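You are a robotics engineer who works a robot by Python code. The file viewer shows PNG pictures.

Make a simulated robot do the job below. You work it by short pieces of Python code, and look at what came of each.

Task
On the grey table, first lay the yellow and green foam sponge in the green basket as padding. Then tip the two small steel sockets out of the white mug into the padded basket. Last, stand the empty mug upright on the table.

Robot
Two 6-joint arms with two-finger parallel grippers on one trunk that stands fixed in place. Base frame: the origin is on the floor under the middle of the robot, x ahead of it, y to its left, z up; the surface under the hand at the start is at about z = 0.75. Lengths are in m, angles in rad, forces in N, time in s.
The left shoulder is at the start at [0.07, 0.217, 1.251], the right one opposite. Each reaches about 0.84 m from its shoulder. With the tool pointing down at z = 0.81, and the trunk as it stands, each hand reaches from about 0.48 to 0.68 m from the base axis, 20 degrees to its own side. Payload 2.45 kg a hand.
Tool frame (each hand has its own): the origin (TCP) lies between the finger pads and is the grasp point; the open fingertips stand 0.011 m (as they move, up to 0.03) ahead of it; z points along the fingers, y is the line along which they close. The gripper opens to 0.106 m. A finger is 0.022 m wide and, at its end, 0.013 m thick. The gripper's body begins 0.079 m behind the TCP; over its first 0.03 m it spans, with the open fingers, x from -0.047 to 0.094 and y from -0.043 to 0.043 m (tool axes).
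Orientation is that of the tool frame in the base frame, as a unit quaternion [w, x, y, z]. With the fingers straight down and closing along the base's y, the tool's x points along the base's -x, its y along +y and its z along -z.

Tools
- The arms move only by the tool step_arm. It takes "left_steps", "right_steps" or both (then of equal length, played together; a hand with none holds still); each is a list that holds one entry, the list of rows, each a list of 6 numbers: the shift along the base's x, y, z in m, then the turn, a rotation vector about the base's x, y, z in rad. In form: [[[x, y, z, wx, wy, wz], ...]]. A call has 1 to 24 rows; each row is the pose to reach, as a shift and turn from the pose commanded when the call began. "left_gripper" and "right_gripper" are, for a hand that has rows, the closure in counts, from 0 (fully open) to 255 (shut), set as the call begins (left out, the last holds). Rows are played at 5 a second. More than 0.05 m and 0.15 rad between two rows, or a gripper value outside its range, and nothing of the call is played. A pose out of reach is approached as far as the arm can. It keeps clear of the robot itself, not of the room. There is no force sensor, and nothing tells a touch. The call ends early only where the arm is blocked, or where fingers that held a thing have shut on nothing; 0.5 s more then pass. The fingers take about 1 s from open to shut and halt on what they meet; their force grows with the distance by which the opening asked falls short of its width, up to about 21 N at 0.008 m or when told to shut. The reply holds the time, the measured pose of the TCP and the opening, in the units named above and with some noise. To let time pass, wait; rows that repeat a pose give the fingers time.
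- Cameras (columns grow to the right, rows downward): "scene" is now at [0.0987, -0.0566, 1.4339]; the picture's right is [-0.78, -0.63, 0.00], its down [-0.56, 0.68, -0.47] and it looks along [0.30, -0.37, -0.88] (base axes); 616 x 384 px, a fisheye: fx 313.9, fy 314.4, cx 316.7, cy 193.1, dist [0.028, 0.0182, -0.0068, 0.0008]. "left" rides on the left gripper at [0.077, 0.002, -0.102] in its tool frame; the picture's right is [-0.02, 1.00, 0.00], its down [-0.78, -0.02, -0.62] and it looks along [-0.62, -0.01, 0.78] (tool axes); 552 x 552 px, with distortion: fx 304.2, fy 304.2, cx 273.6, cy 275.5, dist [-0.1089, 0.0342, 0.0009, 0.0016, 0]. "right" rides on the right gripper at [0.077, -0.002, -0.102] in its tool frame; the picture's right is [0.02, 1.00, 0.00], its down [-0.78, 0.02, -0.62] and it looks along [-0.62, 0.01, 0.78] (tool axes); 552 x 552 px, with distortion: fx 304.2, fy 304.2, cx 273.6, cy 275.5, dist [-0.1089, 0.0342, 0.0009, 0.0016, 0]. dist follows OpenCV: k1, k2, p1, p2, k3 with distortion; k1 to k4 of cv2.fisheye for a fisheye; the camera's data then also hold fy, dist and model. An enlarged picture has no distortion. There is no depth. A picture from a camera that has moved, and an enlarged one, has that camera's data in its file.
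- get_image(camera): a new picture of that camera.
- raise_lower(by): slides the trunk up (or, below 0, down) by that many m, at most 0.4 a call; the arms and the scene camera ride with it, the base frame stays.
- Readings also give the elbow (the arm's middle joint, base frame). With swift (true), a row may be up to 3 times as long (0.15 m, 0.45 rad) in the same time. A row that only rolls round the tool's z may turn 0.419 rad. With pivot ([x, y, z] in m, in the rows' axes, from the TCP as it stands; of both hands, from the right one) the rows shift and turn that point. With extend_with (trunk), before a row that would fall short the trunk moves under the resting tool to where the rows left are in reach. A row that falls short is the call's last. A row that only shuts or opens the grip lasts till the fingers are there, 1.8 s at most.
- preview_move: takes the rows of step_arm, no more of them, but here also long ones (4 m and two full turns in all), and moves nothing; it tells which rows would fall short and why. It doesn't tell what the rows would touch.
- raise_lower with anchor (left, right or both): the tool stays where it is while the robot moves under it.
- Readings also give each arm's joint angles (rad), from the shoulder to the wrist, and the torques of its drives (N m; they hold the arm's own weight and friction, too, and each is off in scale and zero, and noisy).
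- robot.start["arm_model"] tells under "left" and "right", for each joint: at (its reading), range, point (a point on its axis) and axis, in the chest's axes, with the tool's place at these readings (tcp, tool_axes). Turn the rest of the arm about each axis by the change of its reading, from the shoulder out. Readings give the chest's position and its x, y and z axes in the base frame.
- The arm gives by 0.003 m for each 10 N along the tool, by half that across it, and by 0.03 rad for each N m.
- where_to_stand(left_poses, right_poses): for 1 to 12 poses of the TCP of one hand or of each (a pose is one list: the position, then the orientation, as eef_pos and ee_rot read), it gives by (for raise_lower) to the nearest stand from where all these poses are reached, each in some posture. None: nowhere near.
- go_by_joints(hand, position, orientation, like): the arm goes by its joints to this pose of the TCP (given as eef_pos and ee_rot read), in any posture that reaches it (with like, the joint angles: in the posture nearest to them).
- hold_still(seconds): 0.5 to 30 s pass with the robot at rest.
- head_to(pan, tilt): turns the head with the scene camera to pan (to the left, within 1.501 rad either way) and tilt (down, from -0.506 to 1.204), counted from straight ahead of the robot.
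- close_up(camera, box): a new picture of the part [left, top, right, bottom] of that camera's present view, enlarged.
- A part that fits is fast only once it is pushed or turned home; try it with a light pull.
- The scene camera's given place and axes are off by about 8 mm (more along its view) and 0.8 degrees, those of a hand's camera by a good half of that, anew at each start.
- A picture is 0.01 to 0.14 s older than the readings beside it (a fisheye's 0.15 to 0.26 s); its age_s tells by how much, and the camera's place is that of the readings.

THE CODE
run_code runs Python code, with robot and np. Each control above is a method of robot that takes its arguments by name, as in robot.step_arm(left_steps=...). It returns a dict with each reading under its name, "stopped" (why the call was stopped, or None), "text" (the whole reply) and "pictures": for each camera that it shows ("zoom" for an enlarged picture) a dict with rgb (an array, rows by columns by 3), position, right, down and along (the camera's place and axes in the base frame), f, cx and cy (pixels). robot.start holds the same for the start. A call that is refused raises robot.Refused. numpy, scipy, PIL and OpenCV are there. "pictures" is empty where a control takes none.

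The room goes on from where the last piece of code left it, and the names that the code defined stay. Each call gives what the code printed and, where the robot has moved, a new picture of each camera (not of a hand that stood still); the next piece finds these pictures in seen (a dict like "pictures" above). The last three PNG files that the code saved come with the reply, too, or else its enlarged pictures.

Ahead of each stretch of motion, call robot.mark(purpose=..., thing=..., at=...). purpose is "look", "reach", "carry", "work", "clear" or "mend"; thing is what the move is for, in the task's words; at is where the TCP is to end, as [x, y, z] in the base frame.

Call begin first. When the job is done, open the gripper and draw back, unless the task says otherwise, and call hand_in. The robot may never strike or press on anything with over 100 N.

Request:
begin()

```text
The code runs in /workdir/runs/start0.
t: 0.0
left_eef_pos: [0.606, -0.0237, 1.2414]
left_ee_rot: [-0.002, 0.001, 1.0, 0.002]
left_width: 0.1059
left_joint angles: [1.932, -0.393, 0.0, 0.026, 0.145, -1.929, 0.421]
left_joint torques: [18.59, 2.85, 0.36, 6.99, 0.18, 0.54, -0.31]
left_elbow: [0.3153, 0.1027, 1.3744]
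right_eef_pos: [0.3806, -0.4721, 1.24]
right_ee_rot: [-0.001, 0.0, 1.0, 0.001]
right_width: 0.1059
right_joint angles: [0.298, 1.981, 0.0, 1.73, 2.019, -1.801, 0.148]
right_joint torques: [8.42, 16.53, -0.68, -1.49, -0.19, -0.09, 0.12]
right_elbow: [0.0645, -0.4899, 1.3725]
trunk travel left (down, up): [-0.723, 0.217]
chest position: [0.0041, -0.0021, 1.2496]
chest axes: [[1.0, -0.0004, -0.0033], [0.0004, 1.0, 0.0017], [0.0033, -0.0017, 1.0]]
head pan, tilt: [-0.89, 1.077]
at 0 s; pictures: scene, right, left
```

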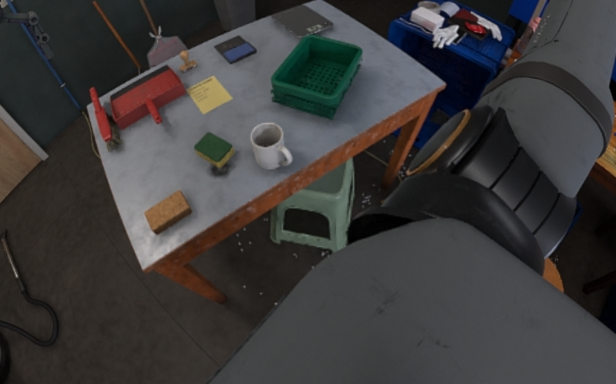

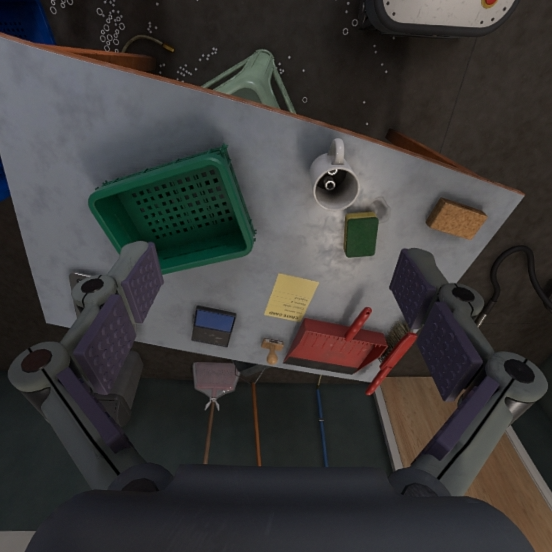

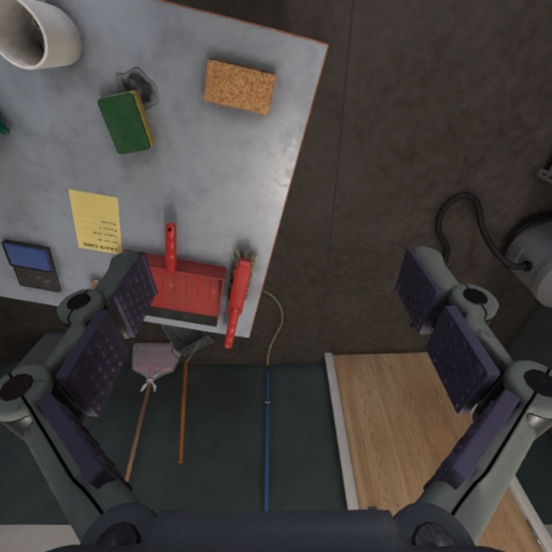

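```python
import cv2, json
from PIL import Image
s=robot.start
print(s.keys())
for k,v in s['pictures'].items():
    print(k,{a:(b if a!='rgb' else b.shape) for a,b in v.items()})
print(s['arm_model'])
z1=robot.close_up(camera='right',box=[290,125,410,275])
z2=robot.close_up(camera='scene',box=[180,100,310,190])
z3=robot.close_up(camera='right',box=[75,125,275,290])
print(z1['text'])
print({a:(b if a!='rgb' else b.shape) for a,b in z1['pictures']['zoom'].items()})
```

```text
dict_keys(['stopped', 'text', 't', 'left_eef_pos', 'left_ee_rot', 'left_width', 'left_joint angles', 'left_joint torques', 'left_elbow', 'right_eef_pos', 'right_ee_rot', 'right_width', 'right_joint angles', 'right_joint torques', 'right_elbow', 'trunk travel left (down, up)', 'chest position', 'chest axes', 'head pan, tilt', 'pictures', 'arm_model'])
scene {'position': array([ 0.0987, -0.0566,  1.4339]), 'right': array([-0.7769, -0.6296,  0.0015]), 'down': array([-0.5558,  0.6847, -0.4715]), 'along': array([ 0.2959, -0.3672, -0.8819]), 'f': 313.9, 'cx': 316.7, 'cy': 193.1, 'fy': 314.4, 'dist': array([ 0.028 ,  0.0182, -0.0068,  0.0008]), 'model': 'fisheye', 'age_s': 0.23, 'rgb': (384, 616, 3)}
right {'position': array([ 0.3021, -0.4737,  1.3408]), 'right': array([-0.0208,  0.9998,  0.0028]), 'down': array([0.784 , 0.0146, 0.6204]), 'along': array([ 0.6203,  0.0151, -0.7842]), 'f': 304.2, 'cx': 273.6, 'cy': 275.5, 'fy': 304.2, 'dist': array([-0.1089,  0.0342,  0.0009,  0.0016,  0.    ]), 'model': 'radial', 'age_s': 0.106, 'rgb': (552, 552, 3)}
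left {'position': array([ 0.5313, -0.0215,  1.3433]), 'right': array([0.0239, 0.9997, 0.0015]), 'down': array([ 0.7861, -0.0197,  0.6178]), 'along': array([ 0.6177, -0.0136, -0.7863]), 'f': 304.2, 'cx': 273.6, 'cy': 275.5, 'fy': 304.2, 'dist': array([-0.1089,  0.0342,  0.0009,  0.0016,  0.    ]), 'model': 'radial', 'age_s': 0.106, 'rgb': (552, 552, 3)}
{'left': {'at': [1.93138, -0.39322, 0.0, 0.02566, 0.14469, -1.92911, 0.4208], 'range': [[-1.15192, 2.96706], [-0.40143, 2.56563], [0.0, 0.0], [0.03491, 2.51327], [-2.86234, 2.86234], [-2.00713, 0.95993], [-3.00197, 3.00197]], 'point': [[0.0658, 0.1498, 0.0004], [0.0658, 0.2188, 0.0002], [0.1429, 0.1847, 0.0296], [0.3122, 0.105, 0.1259], [0.4115, 0.0652, 0.135], [0.5986, -0.0186, 0.2124], [0.5988, -0.0187, 0.1574]], 'axis': [[0.0, -1.0, 0.0017], [-0.3559, 0.0016, 0.9345], [0.0, 0.0, 0.0], [-0.3581, -0.9239, -0.1348], [-0.8538, 0.3824, -0.3533], [-0.4088, -0.9126, 0.0], [-0.0025, 0.0012, 1.0]], 'slides': [False, False, False, False, False, False, False], 'tcp': [0.5992, -0.0188, -0.0046], 'tool_axes': [[-1.0, 0.0004, -0.0025], [0.0004, 1.0, -0.0012], [0.0025, -0.0012, -1.0]]}, 'right': {'at': [0.2981, 1.9806, 0.0, 1.72892, 2.01865, -1.80083, 0.14905], 'range': [[-1.15192, 2.96706], [-0.40143, 2.56563], [0.0, 0.0], [0.03491, 2.51327], [-2.86234, 2.86234], [-2.00713, 0.95993], [-3.00197, 3.00197]], 'point': [[0.0658, -0.1455, 0.0009], [0.0658, -0.2145, 0.001], [0.0553, -0.2963, 0.0351], [0.0589, -0.4873, 0.1235], [0.1591, -0.4991, 0.1601], [0.3699, -0.4673, 0.2112], [0.3702, -0.4675, 0.1562]], 'axis': [[0.0, -1.0, 0.0017], [-0.9549, -0.0005, -0.2969], [0.0, 0.0, 0.0], [-0.2723, 0.4, 0.8751], [0.9616, 0.1448, 0.233], [0.1481, -0.989, 0.0034], [0.0055, -0.0026, -1.0]], 'slides': [False, False, False, False, False, False, False],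 'tcp': [0.3711, -0.4679, -0.0058], 'tool_axes': [[-1.0, 0.0003, -0.0055], [0.0003, 1.0, -0.0026], [0.0055, -0.0026, -1.0]]}}
3.51 times; it has an f, cx and cy of its own
{'position': array([ 0.3025, -0.4739,  1.341 ]), 'right': array([-0.0212,  0.9998,  0.0035]), 'down': array([0.7848, 0.0144, 0.6195]), 'along': array([ 0.6193,  0.0159, -0.785 ]), 'f': 1068.6, 'cx': -3.2, 'cy': 553.7, 'age_s': 0.107, 'rgb': (552, 552, 3)}
at 5 s; pictures: 002_zoom.png, 003_zoom.png, 004_zoom.png
```

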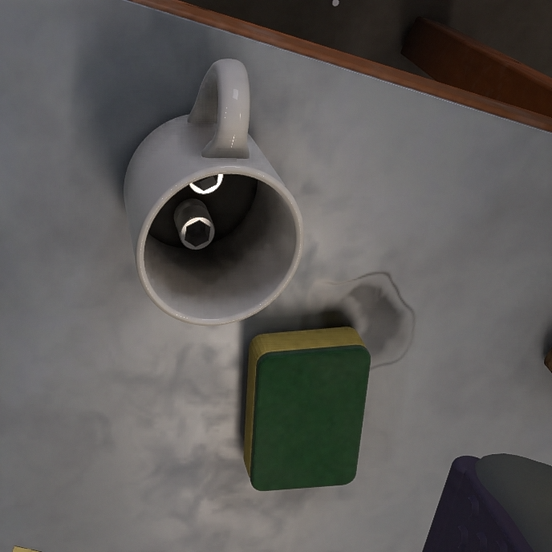

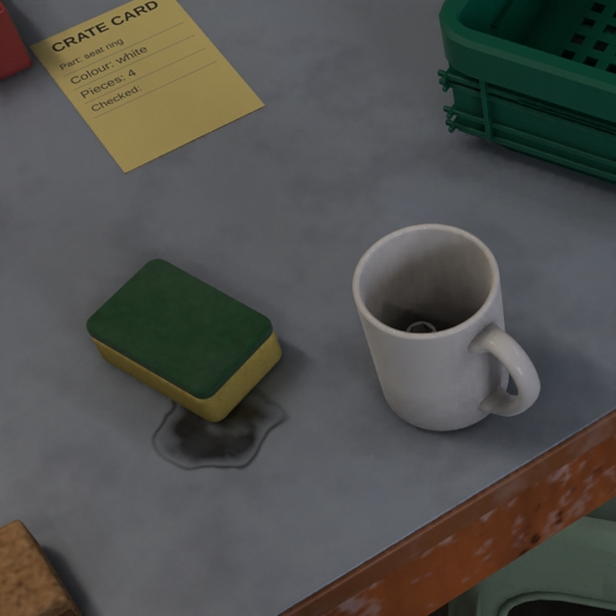

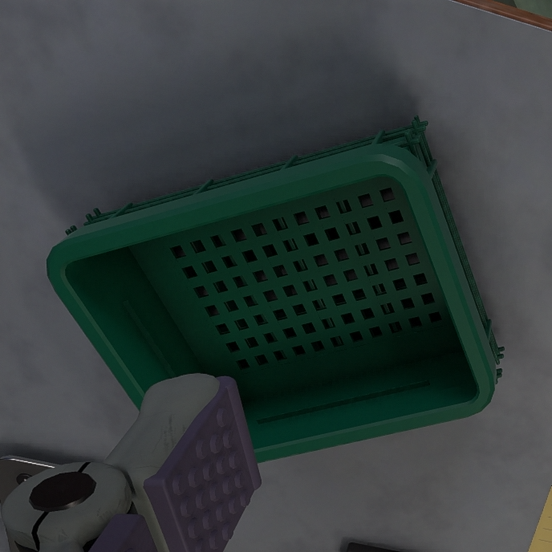

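```python
from scipy.spatial.transform import Rotation as Rot
def ray(p,u,v):
    if 'dist' in p and p.get('model')=='fisheye':
        K=np.array([[p['f'],0,p['cx']],[0,p['fy'],p['cy']],[0,0,1]])
        x,y=cv2.fisheye.undistortPoints(np.array([[[u,v]]],float),K,np.array(p['dist'],float))[0,0]
    elif 'dist' in p:
        K=np.array([[p['f'],0,p['cx']],[0,p['fy'],p['cy']],[0,0,1]])
        x,y=cv2.undistortPointsIter(np.array([[[u,v]]],float),K,np.array(p['dist'],float),None,None,(3,100,1e-9))[0,0]
    else:
        x,y=(u-p['cx'])/p['f'],(v-p['cy'])/p['f']
    d=np.array(p['along'])+x*np.array(p['right'])+y*np.array(p['down'])
    return np.array(p['position']),d/np.linalg.norm(d)
def onz(p,u,v,z):
    o,d=ray(p,u,v); return o+d*(z-o[2])/d[2]
def tri(*obs):
    A=np.zeros((3,3));b=np.zeros(3);R=[]
    for p,u,v in obs:
        o,d=ray(p,u,v);M=np.eye(3)-np.outer(d,d);A+=M;b+=M@o;R.append((o,M))
    X=np.linalg.solve(A,b)
    return X,[round(float(np.linalg.norm(M@(X-o))),4) for o,M in R]
def proj(p,X):
    X=np.atleast_2d(X)-np.array(p['position'])
    c=np.stack([X@p['right'],X@p['down'],X@p['along']],1)
    if 'dist' in p:
        K=np.array([[p['f'],0,p['cx']],[0,p['fy'],p['cy']],[0,0,1]])
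        if p.get('model')=='fisheye':
            return cv2.fisheye.projectPoints(c[None],np.zeros(3),np.zeros(3),K,np.array(p['dist'],float))[0][0]
        return cv2.projectPoints(c,np.zeros(3),np.zeros(3),K,np.array(p['dist'],float))[0][:,0]
    return np.stack([p['cx']+p['f']*c[:,0]/c[:,2],p['cy']+p['f']*c[:,1]/c[:,2]],1)
np.set_printoptions(precision=4,suppress=True)
R1=z1['pictures']['zoom'];S1=z2['pictures']['zoom'];R2=z3['pictures']['zoom']
L1=robot.close_up(camera='left',box=[0,0,170,170])['pictures']['zoom']
S2=robot.close_up(camera='scene',box=[260,20,375,135])['pictures']['zoom']
R3=robot.close_up(camera='right',box=[295,130,375,220])['pictures']['zoom']
```

```text
at 10 s; pictures: 005_zoom.png, 006_zoom.png, 007_zoom.png
```

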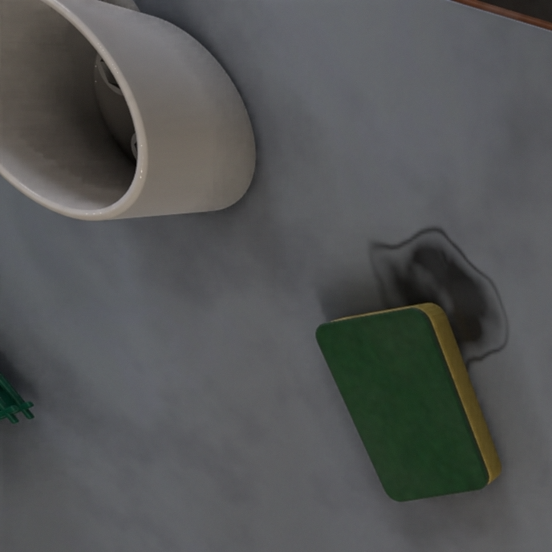

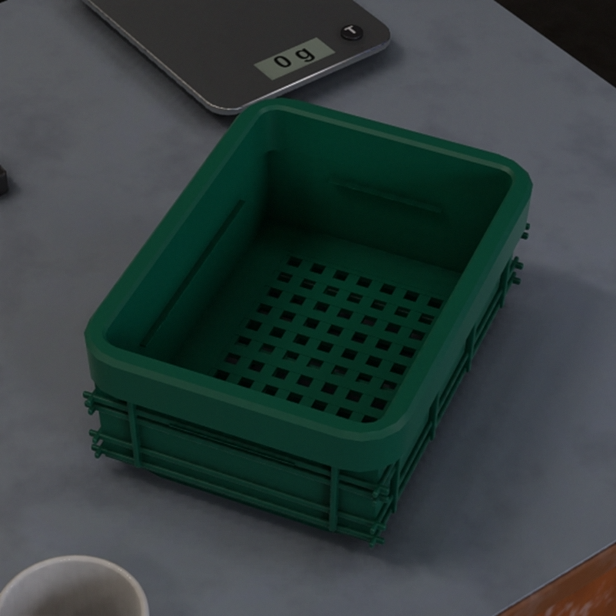

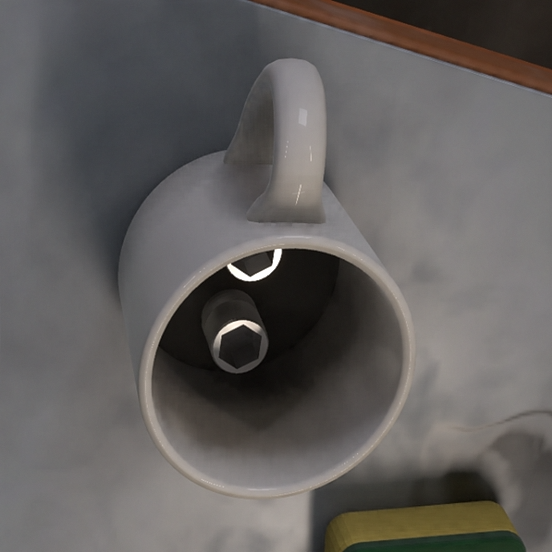

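```python
sp={'A':[(R1,256,353),(L1,313,325),(S1,277,322)],'B':[(R1,371,344),(L1,425,305),(S1,207,401)],'C':[(R1,354,485),(L1,491,488),(S1,82,327)],'D':[(R1,251,491),(L1,390,502),(S1,156,256)]}
for k,o in sp.items(): print(k,tri(*o),tri(*o[:2]))
# stain points
print('stain',tri((R1,387,272),(L1,440,228),(S1,186,468)))
P=s['pictures']
print('table corner',tri((P['right'],524,193),(P['left'],328,44),(P['scene'],143,269)))
print('card',tri((P['right'],279,273),(P['left'],69,189),(S1,264,105)),tri((P['right'],319,282),(P['left'],118,198),(S1,125,172)))
# basket inner top corners
bk={'near+y':[(R2,398,168),(S2,381,428)],'near-y':[(R2,62,265),(S2,517,172)],'far+y':[(R2,480,398),(S2,100,342)]}
for k,o in bk.items(): print(k,tri(*o))
print('hole',tri((R2,243,364),(S2,295,262)))
print('rods',tri((R2,417,127),(S2,378,535)),tri((R2,497,353),(S2,97,445)),tri((R2,93,218),(S2,516,272)))
```

```text
A (array([ 0.5873, -0.3134,  0.7794]), [0.0058, 0.0088, 0.0118]) (array([ 0.5861, -0.3175,  0.7916]), [0.0012, 0.0012])
B (array([ 0.5794, -0.2483,  0.7784]), [0.0069, 0.009, 0.0122]) (array([ 0.5786, -0.2532,  0.792 ]), [0.0015, 0.0015])
C (array([ 0.6746, -0.2372,  0.7825]), [0.0075, 0.0094, 0.0132]) (array([ 0.672 , -0.2426,  0.7964]), [0.0018, 0.0018])
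D (array([ 0.6806, -0.3013,  0.7834]), [0.0068, 0.0095, 0.0133]) (array([ 0.678 , -0.3058,  0.7968]), [0.0013, 0.0013])
stain (array([ 0.552 , -0.2293,  0.76  ]), [0.0123, 0.017, 0.0268])
table corner (array([0.5272, 0.076 , 0.7478]), [0.0052, 0.0092, 0.0105])
card (array([ 0.7508, -0.4475,  0.7535]), [0.0065, 0.0086, 0.0129]) (array([ 0.7776, -0.3467,  0.753 ]), [0.0066, 0.0087, 0.0128])
near+y (array([ 0.4609, -0.567 ,  0.8276]), [0.0056, 0.0056])
near-y (array([ 0.5354, -0.8109,  0.8203]), [0.0052, 0.0052])
far+y (array([ 0.6364, -0.5196,  0.8262]), [0.0058, 0.0058])
hole (array([ 0.6663, -0.7394,  0.7315]), [0.0064, 0.0064])
rods (array([ 0.4583, -0.5662,  0.7407]), [0.0064, 0.0064]) (array([ 0.644 , -0.5105,  0.7444]), [0.0055, 0.0055]) (array([ 0.536 , -0.8303,  0.7303]), [0.0056, 0.0056])
at 10 s; pictures: none, as the robot has not moved
```

```python
def q2R(q): return Rot.from_quat([q[1],q[2],q[3],q[0]]).as_matrix()
def R2q(R):
    q=Rot.from_matrix(R).as_quat(); return [float(q[3]),float(q[0]),float(q[1]),float(q[2])]
Rt=q2R(s['right_ee_rot']);pt=np.array(s['right_eef_pos'])
def tool_pt(p,u,v,x):
    o,d=ray(p,u,v);o=Rt.T@(o-pt);d=Rt.T@d
    return o+d*(x-o[0])/d[0]
for nm,u,v,x in [('tipL',150,243,.011),('padL base',122,283,.011),('j1',92,287,.012),('j2',37,360,.012),('j2out',9,372,.012),('tipout',125,245,.011),('pad2 top',118,292,.011),('pad2 bot',72,352,.011),('pad3',50,385,.011),('pad3b',115,450,.011),('base',135,480,.012),('tipR',403,250,.011),('j2R',518,370,.012),('palm',275,467,.02),('palm',275,467,.03)]:
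    print(nm,tool_pt(P['right'],u,v,x))
# mug rim: outer edge points
rimR=[(290,235),(415,355),(262,498),(138,385),(180,288),(380,268),(170,462),(370,455)]
rimL=[(148,160),(95,220),(0,175),(120,65),(75,0),(135,200)]
rimS=[(430,224),(500,280),(425,339),(353,285),(378,241),(478,240),(375,323),(482,318)]
def circ(Pn):
    Pn=np.array(Pn)[:,:2];A=np.c_[2*Pn,np.ones(len(Pn))];c=np.linalg.lstsq(A,(Pn**2).sum(1),rcond=None)[0]
    r=np.sqrt(c[2]+c[0]**2+c[1]**2);return c[:2],r,np.std(np.linalg.norm(Pn-c[:2],axis=1))
for z in [0.84,0.85,0.86,0.87]:
    print(z,circ([onz(R3,*a,z) for a in rimR]),circ([onz(L1,*a,z) for a in rimL]),circ([onz(S1,*a,z) for a in rimS]))
print('edge',[onz(P['right'],u,v,0.75) for u,v in [(0,36),(200,89),(330,128),(522,195)]])
G1=robot.close_up(camera='right',box=[0,220,280,500])['pictures']['zoom']
S3=robot.close_up(camera='scene',box=[240,115,300,175])['pictures']['zoom']
G2=robot.close_up(camera='scene',box=[0,0,90,90])['pictures']['zoom']
```

```text
tipL [ 0.011  -0.0515  0.0051]
padL base [ 0.011  -0.0532 -0.0209]
j1 [ 0.012  -0.0623 -0.0245]
j2 [ 0.012  -0.0639 -0.0548]
j2out [ 0.012  -0.0692 -0.0588]
tipout [ 0.011  -0.0617  0.0034]
pad2 top [ 0.011  -0.0527 -0.0257]
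pad2 bot [ 0.011  -0.0561 -0.051 ]
pad3 [ 0.011  -0.0568 -0.0614]
pad3b [ 0.011  -0.0338 -0.076 ]
base [ 0.012  -0.0273 -0.0818]
tipR [0.011  0.0538 0.003 ]
j2R [ 0.012   0.0663 -0.0561]
palm [ 0.02    0.     -0.0812]
palm [ 0.03   -0.0002 -0.0845]
0.84 (array([ 0.5069, -0.359 ]), np.float64(0.04046951595864295), np.float64(0.0003052224975078565)) (array([ 0.4923, -0.3758]), np.float64(0.0433638634624836), np.float64(0.00066610318245132)) (array([ 0.4913, -0.3511]), np.float64(0.04005505748931985), np.float64(0.0006807547511049062))
0.85 (array([ 0.5028, -0.3613]), np.float64(0.0396617411890086), np.float64(0.00029913023208853686)) (array([ 0.4931, -0.3688]), np.float64(0.042501930179589587), np.float64(0.0006528632066522677)) (array([ 0.4846, -0.3462]), np.float64(0.0393806163798809), np.float64(0.0006692923037045966))
0.86 (array([ 0.4987, -0.3636]), np.float64(0.03885396641937132), np.float64(0.00029303796666923143)) (array([ 0.4938, -0.3617]), np.float64(0.04163999689669136), np.float64(0.0006396232308531948)) (array([ 0.478 , -0.3412]), np.float64(0.03870617527044608), np.float64(0.0006578298563042918))
0.87 (array([ 0.4946, -0.3659]), np.float64(0.03804619164973929), np.float64(0.0002869457012499189)) (array([ 0.4946, -0.3547]), np.float64(0.040778063613791715), np.float64(0.000626383255054115)) (array([ 0.4714, -0.3362]), np.float64(0.038031734161013235), np.float64(0.0006463674089039693))
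edge [array([ 0.2846, -0.9149,  0.75  ]), array([ 0.3626, -0.5978,  0.75  ]), array([ 0.4236, -0.3666,  0.75  ]), array([0.5362, 0.0708, 0.75  ])]
at 15 s; pictures: 008_zoom.png, 009_zoom.png, 010_zoom.png
```

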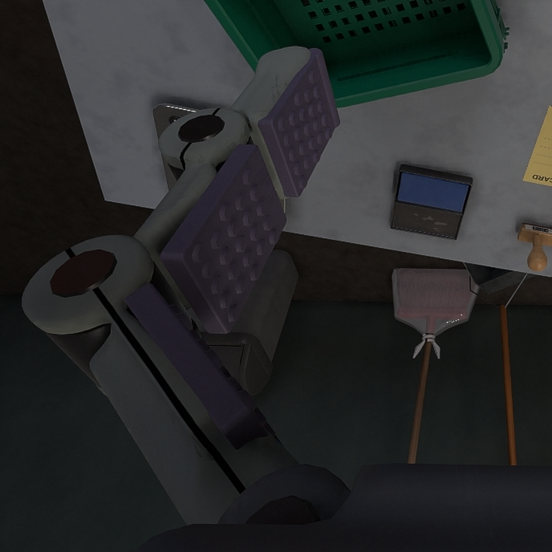

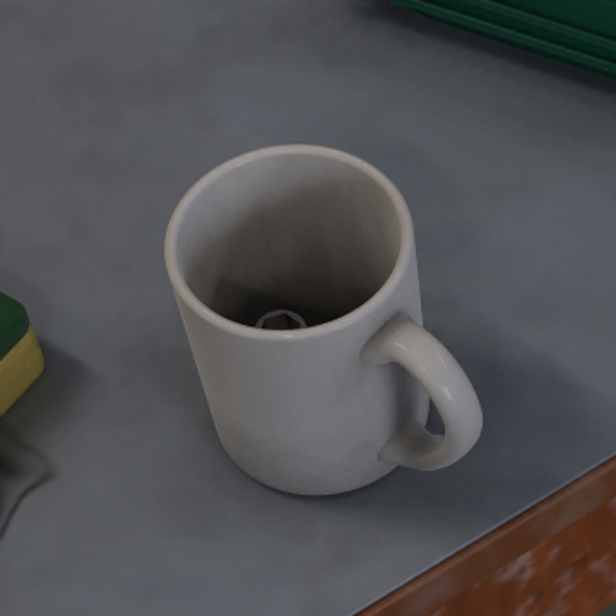

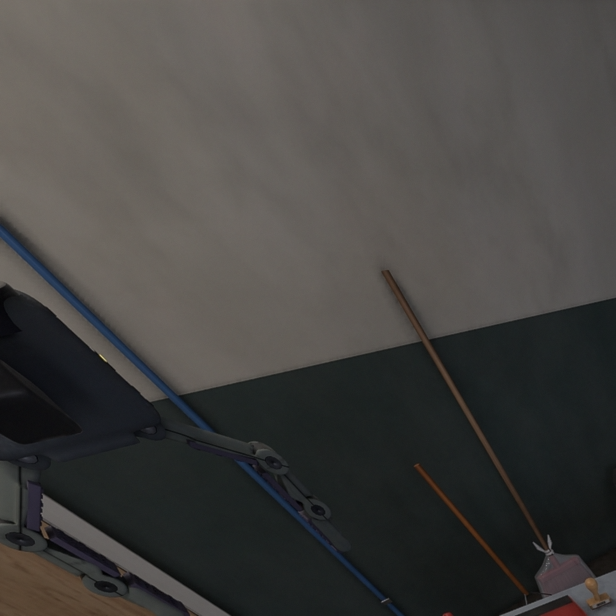

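```python
from scipy.optimize import least_squares
for p in (R1,R2,R3,P['right']): p['cam']='right'
for p in (L1,P['left']): p['cam']='left'
for p in (S1,S2,S3,P['scene']): p['cam']='scene'
CAL={'right':np.zeros(6),'left':np.zeros(6),'scene':np.zeros(6)}
def cal(p,c=None):
    c=CAL[p['cam']] if c is None else c
    A=np.stack([p['right'],p['down'],p['along']],1)
    q=dict(p);q['position']=p['position']+A@c[:3];B=A@Rot.from_rotvec(c[3:]).as_matrix()
    q['right'],q['down'],q['along']=B.T;return q
feats=dict(sp)
feats['tc']=[(P['right'],524,193),(P['left'],328,44),(P['scene'],143,269)]
feats['card1']=[(P['right'],279,273),(P['left'],69,189),(S1,264,105)]
feats['card2']=[(P['right'],319,282),(P['left'],118,198),(S1,125,172)]
feats.update(bk)
feats['hole']=[(R2,243,364),(S2,295,262)]
feats['rod1']=[(R2,417,127),(S2,378,535)];feats['rod2']=[(R2,497,353),(S2,97,445),(L1,24,408)];feats['rod3']=[(R2,93,218),(S2,516,272)]
feats['h1']=[(R3,326,221),(S3,360,357)];feats['h2']=[(R3,246,219),(S3,402,313)]
def res(x):
    C={'right':x[:6],'left':x[6:12],'scene':x[12:18]};r=[]
    for k,o in feats.items():
        oo=[(cal(p,C[p['cam']]),u,v) for p,u,v in o];X=tri(*oo)[0]
        for p,u,v in oo:
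            a,d=ray(p,u,v);r+=list(((X-a)-d*((X-a)@d))/0.0012)
        if k in('tc','card1','card2'): r.append((X[2]-x[18])/0.002)
    for (p,pts) in((R3,rimR),(L1,rimL),(S1,rimS)):
        q=cal(p,C[p['cam']])
        for a in pts: r.append((np.linalg.norm(onz(q,*a,x[21])[:2]-x[19:21])-x[22])/0.001)
    r+=list(x[:12]/np.tile([.003,.003,.004,.005,.005,.005],2))+list(x[12:18]/np.array([.005,.005,.008,.009,.009,.009]))+[(x[18]-.75)/.006]
    return np.array(r)
sol=least_squares(res,np.r_[np.zeros(18),.75,.497,-.363,.858,.04]);print(sol.x,sol.cost)
CAL={'right':sol.x[:6],'left':sol.x[6:12],'scene':sol.x[12:18]}
F={k:tri(*[(cal(p),u,v) for p,u,v in o]) for k,o in feats.items()}
for k in F: print(k,F[k])
# handle outline in the plane of the handle
hm=(F['h1'][0]+F['h2'][0])/2; mc=sol.x[19:21]; hd=np.r_[hm[:2]-mc,0];hd/=np.linalg.norm(hd);print('handle az',np.degrees(np.arctan2(hd[1],hd[0])))
n=np.cross(hd,[0,0,1])
for u,v in [(400,326),(430,345),(460,378),(478,415),(470,445),(445,465),(410,462)]:
    o,d=ray(cal(S3),u,v);X=o+d*((hm-o)@n)/(d@n);print(round((X[:2]-mc)@hd[:2],4),round(X[2],4))
print([onz(cal(R3),295,59,z) for z in (.79,.8,.81)],onz(cal(R3),300,140,.84))
```

```text
[-0.0008 -0.0025 -0.0039  0.0021 -0.0006  0.0013  0.0022 -0.0003  0.0034
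 -0.0013  0.0043 -0.0002 -0.0027 -0.0067  0.0054  0.0134  0.0053 -0.0041
  0.7542  0.4984 -0.3619  0.8484  0.0402] 22.909841127583224
A (array([ 0.5888, -0.3159,  0.7819]), [0.0011, 0.0003, 0.0008])
B (array([ 0.5806, -0.2509,  0.7814]), [0.0006, 0.0006, 0.0009])
C (array([ 0.6756, -0.2397,  0.7851]), [0.0013, 0.0006, 0.0015])
D (array([ 0.6822, -0.3038,  0.7853]), [0.0004, 0.0008, 0.001])
tc (array([0.527 , 0.0696, 0.7549]), [0.0017, 0.0001, 0.0017])
card1 (array([ 0.7538, -0.4507,  0.7538]), [0.0004, 0.0003, 0.0006])
card2 (array([ 0.7797, -0.3493,  0.7542]), [0.0002, 0.0004, 0.0002])
near+y (array([ 0.4515, -0.5612,  0.8576]), [0.0002, 0.0002])
near-y (array([ 0.5155, -0.7825,  0.8648]), [0.0005, 0.0005])
far+y (array([ 0.6222, -0.5175,  0.8513]), [0.0004, 0.0004])
hole (array([ 0.6434, -0.7222,  0.7727]), [0.0005, 0.0005])
rod1 (array([ 0.4485, -0.5602,  0.7762]), [0.0012, 0.0012])
rod2 (array([ 0.6283, -0.5083,  0.7738]), [0.0005, 0.0011, 0.001])
rod3 (array([ 0.5156, -0.8003,  0.7819]), [0.0001, 0.0001])
h1 (array([ 0.4602, -0.3504,  0.8302]), [0.0003, 0.0003])
h2 (array([ 0.4613, -0.3728,  0.8293]), [0.0006, 0.0006])
handle az 179.60534632420186
0.0474 0.8427
0.0604 0.8438
0.0726 0.8369
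0.079 0.8225
0.0737 0.8005
0.0601 0.7757
0.042 0.7604
[array([ 0.427 , -0.3573,  0.79  ]), array([ 0.4246, -0.3594,  0.8   ]), array([ 0.4223, -0.3615,  0.81  ])] [ 0.4359 -0.3634  0.84  ]
at 15 s; pictures: none, as the robot has not moved
```

```python
AM=s['arm_model']['right'];JI=[0,1,3,4,5,6]
q_at=np.array(AM['at'])[JI];lo=np.array(AM['range'])[JI,0];hi=np.array(AM['range'])[JI,1]
JP=np.array(AM['point'])[JI];JA=np.array(AM['axis'])[JI];JA/=np.linalg.norm(JA,axis=1)[:,None]
CH=np.array(s['chest axes']).T;CP=np.array(s['chest position'])
def rv(a,t):
    K=np.array([[0,-a[2],a[1]],[a[2],0,-a[0]],[-a[1],a[0],0]]);return np.eye(3)+np.sin(t)*K+(1-np.cos(t))*K@K
def fk(q,dz=0,full=False):
    R=CH.copy();t=CP+[0,0,dz];pts=[];ax=[]
    for i in range(6):
        pts.append(R@JP[i]+t);ax.append(R@JA[i])
        Ri=rv(JA[i],q[i]-q_at[i]);t=t+R@(JP[i]-Ri@JP[i]);R=R@Ri
    p=R@np.array(AM['tcp'])+t;Rr=R@np.array(AM['tool_axes']).T
    return (p,Rr,np.array(pts),np.array(ax)) if full else (p,Rr)
print(fk(q_at),s['right_eef_pos'])
def ik(p,R,q0,dz,it=60):
    q=np.array(q0,float)
    for _ in range(it):
        pp,RR,pts,ax=fk(q,dz,True)
        e=np.r_[p-pp,0.3*Rot.from_matrix(R@RR.T).as_rotvec()]
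        if np.linalg.norm(e)<1e-4:break
        J=np.r_[np.cross(ax,pp-pts).T,0.3*ax.T]
        dq=J.T@np.linalg.solve(J@J.T+1e-4*np.eye(6),e);dq*=min(1,0.4/np.abs(dq).max())
        q=np.clip(q+dq,lo,hi)
    return q,np.linalg.norm(e)
rng=np.random.default_rng(0)
def allik(p,R,dz,n=14):
    out=[]
    for _ in range(n):
        q,e=ik(p,R,rng.uniform(lo,hi),dz)
        if e<1e-3 and not any(np.abs(q-o).max()<0.05 for o in out): out.append(q)
    return out
D=np.radians
def ori(az,pitch,roll=0):
    # tool z at azimuth az, pitch below horizontal; roll 0: camera under / toward robot
    az,pitch,roll=D(az),D(pitch),D(roll)
    z=np.array([np.cos(az)*np.cos(pitch),np.sin(az)*np.cos(pitch),-np.sin(pitch)]);y=np.array([-np.sin(az),np.cos(az),0]);x=np.cross(y,z)
    return np.stack([x,y,z],1)@rv([0,0,1],roll)
for dz in (0,-0.1,-0.2):
    print('dz',dz)
    for pit in (75,65):
        print(' pick',pit,allik(np.array([.632,-.278,.79]),ori(7,pit),dz))
        for az in(-75,-45,15): print(' place',pit,az,allik(np.array([.565,-.645,.80]),ori(az,pit),dz))
    for pit in (15,30):
        for roll in (0,180): print(' mug',pit,roll,allik(np.array([.495,-.362,.815]),ori(0,pit,roll),dz))
```

```text
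(array([ 0.375 , -0.4701,  1.2418]), array([[-1.    ,  0.0007,  0.0022],
       [ 0.0007,  1.    , -0.0009],
       [-0.0022, -0.0009, -1.    ]])) [0.3806, -0.4721, 1.24]
dz 0
 pick 75 [array([ 0.571 ,  0.1394,  1.0293,  0.1687, -1.3477, -0.1992])]
 place 75 -75 []
 place 75 -45 []
 place 75 15 []
 pick 65 [array([ 0.4262,  0.165 ,  1.2049,  0.2323, -1.2066, -0.1939])]
 place 65 -75 []
 place 65 -45 [array([ 0.7478,  0.6494,  0.45  ,  0.3714, -0.9119,  0.2361]), array([ 0.7475,  0.6495,  0.4506, -2.7701,  0.9123, -2.9053])]
 place 65 15 []
 mug 15 0 [array([-0.4277,  0.5174,  1.674 , -2.0428, -0.0913,  2.5562]), array([-0.4279,  0.5174,  1.6746,  1.109 ,  0.0913, -0.5956])]
 mug 15 180 [array([-0.4279,  0.5174,  1.6747, -2.0326, -0.0911, -0.5957]), array([-0.4277,  0.5173,  1.674 ,  1.0988,  0.0915,  2.5561])]
 mug 30 0 [array([-0.4192,  0.6243,  1.8144,  0.1879, -0.3336,  0.444 ])]
 mug 30 180 [array([-0.4192,  0.6242,  1.8146,  0.1877, -0.3337, -2.6975])]
dz -0.1
 pick 75 [array([ 0.607 ,  0.1634,  1.2813,  0.1857, -1.6333, -0.1629])]
 place 75 -75 []
 place 75 -45 [array([ 0.9263,  0.7137,  0.5106,  0.3571, -1.3075,  0.1835])]
 place 75 15 []
 pick 65 [array([ 0.4702,  0.1988,  1.4484,  0.2514, -1.4889, -0.1396])]
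 place 65 -75 [array([ 0.7948,  0.6529,  0.723 ,  0.1124, -1.3352,  0.865 ])]
 place 65 -45 [array([ 0.611 ,  0.7728,  0.9034,  0.464 , -1.2471,  0.3541])]
 place 65 15 []
 mug 15 0 [array([-0.5805,  0.9016,  2.0168, -0.809 , -0.346 ,  1.655 ])]
 mug 15 180 [array([-0.5807,  0.9019,  2.0171,  2.3322,  0.3464,  1.6555]), array([-0.5808,  0.902 ,  2.0169, -0.81  , -0.3462, -1.4856])]
 mug 30 0 [array([-0.5686,  1.1611,  2.1067, -0.0829, -0.5191,  1.2328]), array([-0.9558,  1.9806,  2.1068,  2.5773,  0.8015, -0.7099])]
 mug 30 180 [array([-0.5684,  1.1607,  2.1068, -0.0825, -0.5192, -1.9095])]
dz -0.2
 pick 75 [array([ 0.7349,  0.1785,  1.3952,  0.1994, -1.8735, -0.141 ])]
 place 75 -75 [array([ 1.0929,  0.6982,  0.5926,  0.1329, -1.5791,  0.7139])]
 place 75 -45 [array([-1.1488,  2.3696,  0.7335,  2.765 , -0.9106,  0.2177]), array([ 0.9712,  0.772 ,  0.7341,  0.3626, -1.5706,  0.2128]), array([-1.1484,  2.3695,  0.734 , -0.3771,  0.9106, -2.9237])]
 place 75 15 []
 pick 65 [array([ 0.6034,  0.2227,  1.5695,  0.2753, -1.7392, -0.1026])]
 place 65 -75 [array([ 0.8654,  0.7118,  0.9057,  0.1297, -1.5797,  0.8211]), array([-1.0909,  2.4297,  0.9056,  2.3466, -0.8137,  1.0968]), array([-1.0907,  2.4297,  0.9059, -0.7952,  0.8138, -2.0446])]
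 place 65 -45 [array([ 0.6985,  0.8523,  1.0539,  0.4924, -1.4789,  0.3649]), array([-0.9448,  2.289 ,  1.0545, -0.7796,  0.6295, -2.6395]), array([-0.9452,  2.2892,  1.054 ,  2.3626, -0.6295,  0.5016])]
 place 65 15 [array([ 0.9722,  0.8899,  0.5923,  0.8188, -1.488 , -0.9593])]
 mug 15 0 []
 mug 15 180 []
 mug 30 0 []
 mug 30 180 []
at 15 s; pictures: none, as the robot has not moved
```

```python
from scipy.interpolate import CubicSpline, PchipInterpolator
from scipy.special import comb
cmd={'p':np.array(s['right_eef_pos']),'R':q2R(s['right_ee_rot'])}
last=s
def ease(n,a=0.3):
    t=(np.arange(2000)+.5)/2000
    v=np.minimum(1,np.minimum(t,1-t)/a);v=np.sin(v*np.pi/2)
    c=np.r_[0,np.cumsum(v)];c/=c[-1]
    return np.interp(np.arange(1,n+1)/n,np.linspace(0,1,2001),c)
def bez(Pn,u):
    Pn=np.array(Pn,float);k=len(Pn)-1
    return sum(comb(k,i)*np.outer(u**i*(1-u)**(k-i),Pn[i]) for i in range(k+1))
def path(ctrl,R1_,n,r0=0,r1=1,R0=None,p0=None):
    R0=cmd['R'] if R0 is None else R0;p0=cmd['p'] if p0 is None else p0
    u=np.linspace(0,1,500);B=bez([p0]+list(ctrl),u);L=np.r_[0,np.cumsum(np.linalg.norm(np.diff(B,axis=0),axis=1))]
    e=ease(n);pts=np.stack([np.interp(e*L[-1],L,B[:,i]) for i in range(3)],1)
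    w=Rot.from_matrix(R1_@R0.T).as_rotvec();f=np.clip((e-r0)/(r1-r0),0,1)
    if r0>0 or r1<1: f=0.5*f+0.5*f*f*(3-2*f)
    return [(p,Rot.from_rotvec(w*k).as_matrix()@R0) for p,k in zip(pts,f)]
def rows(poses): return [[[float(x) for x in np.r_[p-cmd['p'],Rot.from_matrix(R@cmd['R'].T).as_rotvec()]] for p,R in poses]]
def show(r):
    for k in('stopped','t','right_eef_pos','right_ee_rot','right_width','right_joint angles','right_joint torques','chest position'): print(k,r.get(k))
def play(poses,g=None,**kw):
    global last
    a=dict(right_steps=rows(poses),**kw)
    if g is not None:a['right_gripper']=g
    r=robot.step_arm(**a);last=r
    cmd['p'],cmd['R']=poses[-1][0].copy(),poses[-1][1].copy()
    show(r);print('err',np.array(r['right_eef_pos'])-cmd['p'],Rot.from_matrix(q2R(r['right_ee_rot'])@cmd['R'].T).as_rotvec())
    if r['stopped']: print(r['text'])
    return r
def prev(poses): 
    r=robot.preview_move(right_steps=rows(poses));print(r['text']);return r
def zoom(cam,box):
    p=robot.close_up(camera=cam,box=[int(b) for b in box])['pictures']['zoom'];p['cam']=cam;return p
Rg=ori(7,83);pg=np.array([0.630,-0.278,0.789]);pre=pg-0.115*Rg[:,2]
ps=path([pre-0.13*Rg[:,2]+[-0.02,-0.02,0],pre],Rg,14)
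q=q_at.copy()
for p,R in ps:
    q,e=ik(p,R,q,0);print(p,q,round(e,4))
pv=prev(ps);print(pv.keys())
```

```text
[ 0.3852 -0.4682  1.2352] [ 0.2278  2.0335  1.7122  2.0607 -1.7334  0.1261] 0.0
[ 0.3984 -0.4569  1.2213] [ 0.1564  2.0818  1.7292  2.0997 -1.642   0.1303] 0.0
[ 0.4182 -0.4401  1.2001] [ 0.0447  2.1651  1.7466  2.1653 -1.5014  0.1284] 0.0
[ 0.4416 -0.4203  1.1741] [-0.0902  2.2745  1.7542  2.2534 -1.3368  0.1147] 0.0
[ 0.4657 -0.4     1.1464] [-0.2278  2.392   1.7468  2.3551 -1.1785  0.0886] 0.0
[ 0.4893 -0.3802  1.118 ] [-0.3608  2.507   1.7241  2.4658 -1.0394  0.0518] 0.0
[ 0.5124 -0.361   1.0887] [-0.4891  2.5656  1.6868  2.5828 -0.9222  0.0068] 0.0169
[ 0.5347 -0.3425  1.0584] [-0.6133  2.5656  1.6391  2.7017 -0.8241 -0.0411] 0.0516
[ 0.5562 -0.3251  1.0269] [-0.7342  2.5656  1.584   2.8141 -0.7416 -0.087 ] 0.0847
[ 0.5764 -0.309   0.9939] [-0.8512  2.5656  1.5307  2.8623 -0.6651 -0.125 ] 0.11
[ 0.594  -0.2953  0.9604] [-0.9601  2.5656  1.4811  2.8623 -0.5967 -0.156 ] 0.134
[ 0.6069 -0.2859  0.9309] [-1.049   2.5656  1.4368  2.8623 -0.5464 -0.1801] 0.1569
[ 0.6139 -0.2811  0.9105] [-1.1069  2.5656  1.4062  2.8623 -0.516  -0.1958] 0.1721
[ 0.6161 -0.2797  0.9031] [-1.127   2.5656  1.3954  2.8623 -0.5058 -0.2015] 0.1772
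right hand would fall short: row 7, 8, 9, 10, 11, 12, 13, 14 (row 7: joint 2 at its end (1 is at the shoulder); short by 0.018 m and 0.0 rad; another posture of the arm reaches the last pose; with extend_with the robot looks for a place from which the rows are in reach)
dict_keys(['stopped', 'text', 'right hand would fall short', 'pictures'])
at 19 s; pictures: scene
```

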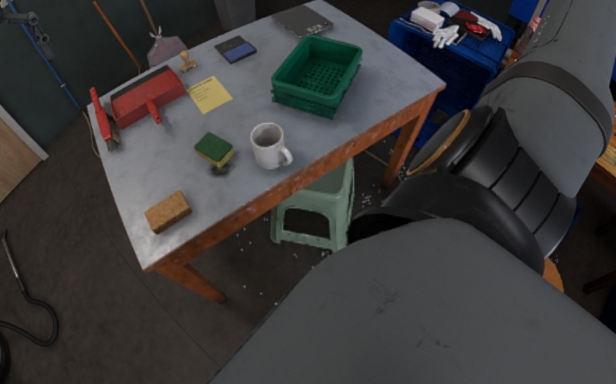

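```python
pre=pg-0.13*Rg[:,2]
sols=allik(pre,Rg,0,30);print(sols)
qt=[q for q in sols if q[1]<1.5][0]
for t in np.linspace(0,1,13):
    p,R=fk(q_at+(qt-q_at)*t);print(round(t,2),p,R[:,2],p+R@[.094,0,-.079])
```

```text
[array([ 0.6834,  0.1575,  1.265 ,  0.1533, -1.831 , -0.1665])]
0.0 [ 0.375  -0.4701  1.2418] [ 0.0022 -0.0009 -1.    ] [ 0.2808 -0.47    1.3206]
0.08 [ 0.3941 -0.4947  1.2177] [ 0.0648  0.0049 -0.9979] [ 0.2951 -0.4948  1.2904]
0.17 [ 0.4141 -0.5138  1.1896] [ 0.1167  0.0108 -0.9931] [ 0.3116 -0.5136  1.2571]
0.25 [ 0.4352 -0.5264  1.1581] [ 0.1571  0.0166 -0.9875] [ 0.33   -0.5256  1.2214]
0.33 [ 0.4571 -0.5316  1.1242] [ 0.1858  0.0222 -0.9824] [ 0.3501 -0.5301  1.1844]
0.42 [ 0.4797 -0.5288  1.0889] [ 0.2031  0.0277 -0.9788] [ 0.3717 -0.5267  1.1473]
0.5 [ 0.5026 -0.5173  1.0536] [ 0.2099  0.033  -0.9772] [ 0.3942 -0.5152  1.1113]
0.58 [ 0.5253 -0.497   1.0197] [ 0.2072  0.0375 -0.9776] [ 0.4171 -0.4954  1.0776]
0.67 [ 0.5474 -0.468   0.9886] [ 0.1967  0.0406 -0.9796] [ 0.4397 -0.4678  1.0476]
0.75 [ 0.568  -0.4309  0.9617] [ 0.1803  0.0412 -0.9828] [ 0.4613 -0.4328  1.0224]
0.83 [ 0.5865 -0.3864  0.9403] [ 0.1603  0.038  -0.9864] [ 0.4811 -0.3912  1.0031]
0.92 [ 0.6022 -0.3356  0.9255] [ 0.1395  0.0296 -0.9898] [ 0.4983 -0.344   0.9904]
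1.0 [ 0.6143 -0.2799  0.918 ] [ 0.121   0.0148 -0.9926] [ 0.5121 -0.2925  0.985 ]
at 19 s; pictures: none, as the robot has not moved
```

```python
def like(q): return [float(x) for x in (q[0],q[1],0,q[2],q[3],q[4],q[5])]
robot.mark(purpose='reach',thing='yellow and green foam sponge',at=pg.tolist())
r=robot.go_by_joints(hand='right',position=pre.tolist(),orientation=R2q(Rg),like=like(qt));last=r
show(r);print(r['text'])
cmd['p'],cmd['R']=pre.copy(),Rg.copy()
print(pre,R2q(Rg))
```

```text
stopped None
t 24.0
right_eef_pos [0.6149, -0.2795, 0.9184]
right_ee_rot [0.061, -0.062, 0.996, 0.006]
right_width 0.1059
right_joint angles [0.668, 0.162, 0.0, 1.3, 0.162, -1.845, -0.162]
right_joint torques [17.69, 3.39, -0.47, 5.76, -0.08, 0.07, 0.11]
chest position [0.0054, 0.0002, 1.25]
t: 24.0
left_eef_pos: [0.6064, -0.0233, 1.2413]
left_ee_rot: [-0.002, 0.001, 1.0, 0.002]
left_width: 0.1059
left_joint angles: [1.923, -0.396, 0.0, 0.04, 0.141, -1.939, 0.424]
left_joint torques: [18.61, 2.19, 0.22, 7.11, 0.13, 0.47, -0.29]
left_elbow: [0.3175, 0.0994, 1.3722]
right_eef_pos: [0.6149, -0.2795, 0.9184]
right_ee_rot: [0.061, -0.062, 0.996, 0.006]
right_width: 0.1059
right_joint angles: [0.668, 0.162, 0.0, 1.3, 0.162, -1.845, -0.162]
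right_joint torques: [17.69, 3.39, -0.47, 5.76, -0.08, 0.07, 0.11]
right_elbow: [0.2757, -0.2652, 1.038]
trunk travel left (down, up): [-0.723, 0.217]
chest position: [0.0054, 0.0002, 1.25]
chest axes: [[1.0, -0.0001, -0.0042], [0.0001, 1.0, 0.0008], [0.0042, -0.0008, 1.0]]
head pan, tilt: [-0.89, 1.077]
[ 0.6143 -0.2799  0.918 ] [0.06093467170257374, -0.06093467170257374, 0.9962730758206609, 0.0037269241793389824]
at 24 s; pictures: scene, right
```

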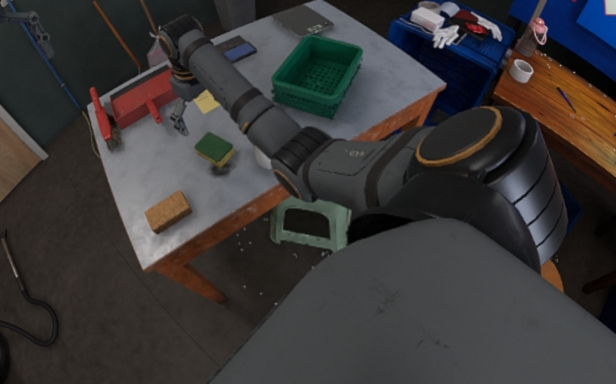

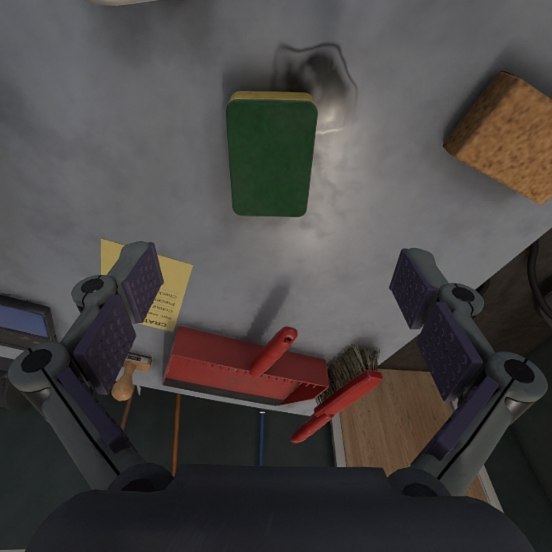

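```python
H1=seen['right'];H1['cam']='right'
H1z=zoom('right',[180,30,380,230])
H1c=zoom('right',[80,220,220,360])
Sg=zoom('scene',[130,10,270,150])
```

```text
at 29 s; pictures: 015_zoom.png, 016_zoom.png, 017_zoom.png
```

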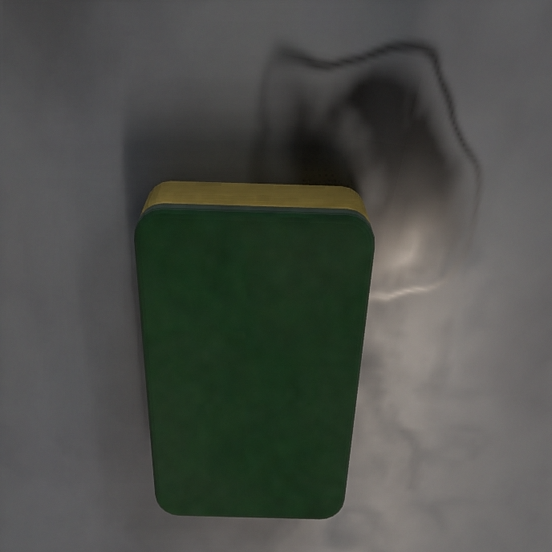

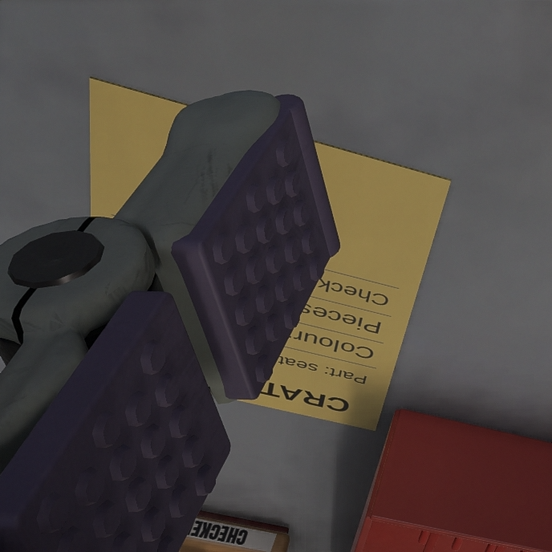

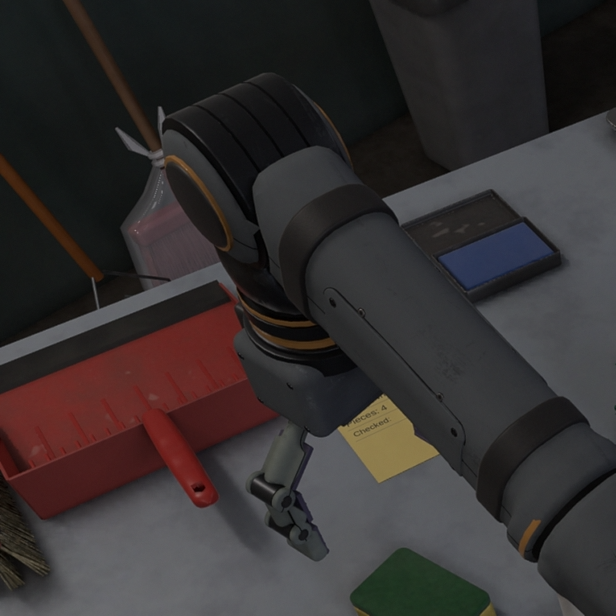

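```python
feats['A']=feats['A']+[(H1z,133,208)];feats['B']=feats['B']+[(H1z,378,213)];feats['C']=feats['C']+[(H1z,343,520)];feats['D']=feats['D']+[(H1z,156,515)]
feats['card1']=feats['card1']+[(H1c,89.5,77.5)];feats['card2']=feats['card2']+[(H1c,450,180)]
feats['tip']=[(H1z,274,44),(L1,370,241),(S1,287,418)]
sol=least_squares(res,sol.x);print(sol.x,sol.cost)
CAL={'right':sol.x[:6],'left':sol.x[6:12],'scene':sol.x[12:18]}
F={k:tri(*[(cal(p),u,v) for p,u,v in o]) for k,o in feats.items()}
for k in F: print(k,F[k])
for k in ['A','B','C','D','card1','card2']: print(k,tri(feats[k][0],feats[k][-1]))
print(np.mean([F[k][0] for k in 'ABCD'],0))
print('bottom edge',[onz(cal(H1z),255,184,z) for z in (.745,.75,.755)],onz(cal(H1z),255,208,F['A'][0][2]))
print('finger tip in scene',proj(cal(Sg),pre+Rg@[0,.058,.011]),proj(Sg,pre+Rg@[0,.058,.011]))
```

```text
[ 0.0017  0.0003 -0.0019  0.0108 -0.007  -0.0026 -0.0017 -0.0031  0.0056
  0.0035  0.001  -0.0019 -0.005  -0.0096  0.0105  0.0137  0.0129 -0.0079
  0.7546  0.4954 -0.3643  0.8507  0.0398] 32.94277824769383
A (array([ 0.5846, -0.3192,  0.7839]), [0.0011, 0.0002, 0.0008, 0.0004])
B (array([ 0.5766, -0.255 ,  0.7829]), [0.0008, 0.0004, 0.001, 0.0004])
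C (array([ 0.6706, -0.244 ,  0.7856]), [0.0014, 0.0007, 0.0012, 0.0006])
D (array([ 0.6772, -0.3077,  0.7862]), [0.0005, 0.0007, 0.0011, 0.0007])
tc (array([0.5236, 0.0626, 0.7548]), [0.0018, 0.0006, 0.0018])
card1 (array([ 0.7476, -0.4534,  0.7553]), [0.0003, 0.0005, 0.001, 0.0013])
card2 (array([ 0.7738, -0.3531,  0.7544]), [0.0003, 0.0001, 0.0007, 0.0011])
near+y (array([ 0.4492, -0.5617,  0.861 ]), [0.0003, 0.0003])
near-y (array([ 0.5133, -0.7822,  0.8678]), [0.0005, 0.0005])
far+y (array([ 0.6181, -0.5185,  0.8536]), [0.0002, 0.0002])
hole (array([ 0.6391, -0.7224,  0.7758]), [0.0004, 0.0004])
rod1 (array([ 0.4457, -0.5613,  0.7803]), [0.0012, 0.0012])
rod2 (array([ 0.6236, -0.5099,  0.7766]), [0.0004, 0.0011, 0.0011])
rod3 (array([ 0.5128, -0.8004,  0.7856]), [0.0, 0.0])
h1 (array([ 0.4576, -0.353 ,  0.833 ]), [0.0005, 0.0005])
h2 (array([ 0.4586, -0.3752,  0.8322]), [0.0004, 0.0004])
tip (array([ 0.5493, -0.2863,  0.756 ]), [0.0007, 0.0006, 0.0012])
A (array([ 0.5865, -0.3177,  0.7919]), [0.0007, 0.0007])
B (array([ 0.5755, -0.2578,  0.8017]), [0.0003, 0.0003])
C (array([ 0.6626, -0.2482,  0.8075]), [0.0031, 0.0031])
D (array([ 0.6757, -0.3069,  0.7975]), [0.0026, 0.0026])
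card1 (array([ 0.75  , -0.4501,  0.7597]), [0.003, 0.003])
card2 (array([ 0.7765, -0.3506,  0.7593]), [0.0033, 0.0033])
[ 0.6272 -0.2815  0.7846]
bottom edge [array([ 0.5834, -0.2873,  0.745 ]), array([ 0.5823, -0.2874,  0.75  ]), array([ 0.5812, -0.2875,  0.755 ])] [ 0.5802 -0.2874  0.7839]
finger tip in scene [[317.4376 551.683 ]] [[329.4659 530.6836]]
at 29 s; pictures: none, as the robot has not moved
```

```python
pg=np.array([0.628,-0.2805,0.792])
robot.mark(purpose='reach',thing='yellow and green foam sponge',at=pg.tolist())
r=play(path([pg],Rg,7))
if not r['stopped']:
    r=play([(pg,Rg)],g=150)
```

```text
stopped None
t 31.7
right_eef_pos [0.626, -0.2795, 0.7918]
right_ee_rot [0.061, -0.062, 0.996, 0.006]
right_width 0.1059
right_joint angles [0.661, 0.129, 0.0, 0.918, 0.129, -1.461, -0.202]
right_joint torques [18.93, 3.53, -0.34, 6.26, -0.11, 0.24, 0.08]
chest position [0.005, -0.0002, 1.2499]
err [-0.002   0.001  -0.0002] [0.0044 0.0001 0.0024]
stopped None
t 33.1
right_eef_pos [0.6266, -0.2808, 0.7945]
right_ee_rot [0.064, -0.062, 0.996, 0.003]
right_width 0.0465
right_joint angles [0.658, 0.127, 0.0, 0.929, 0.124, -1.461, -0.201]
right_joint torques [17.24, 3.31, -0.34, 5.56, -0.06, -0.03, 0.08]
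chest position [0.0047, -0.0009, 1.2509]
err [-0.0014 -0.0003  0.0025] [-0.0012 -0.0062  0.002 ]
at 33 s; pictures: scene, right
```

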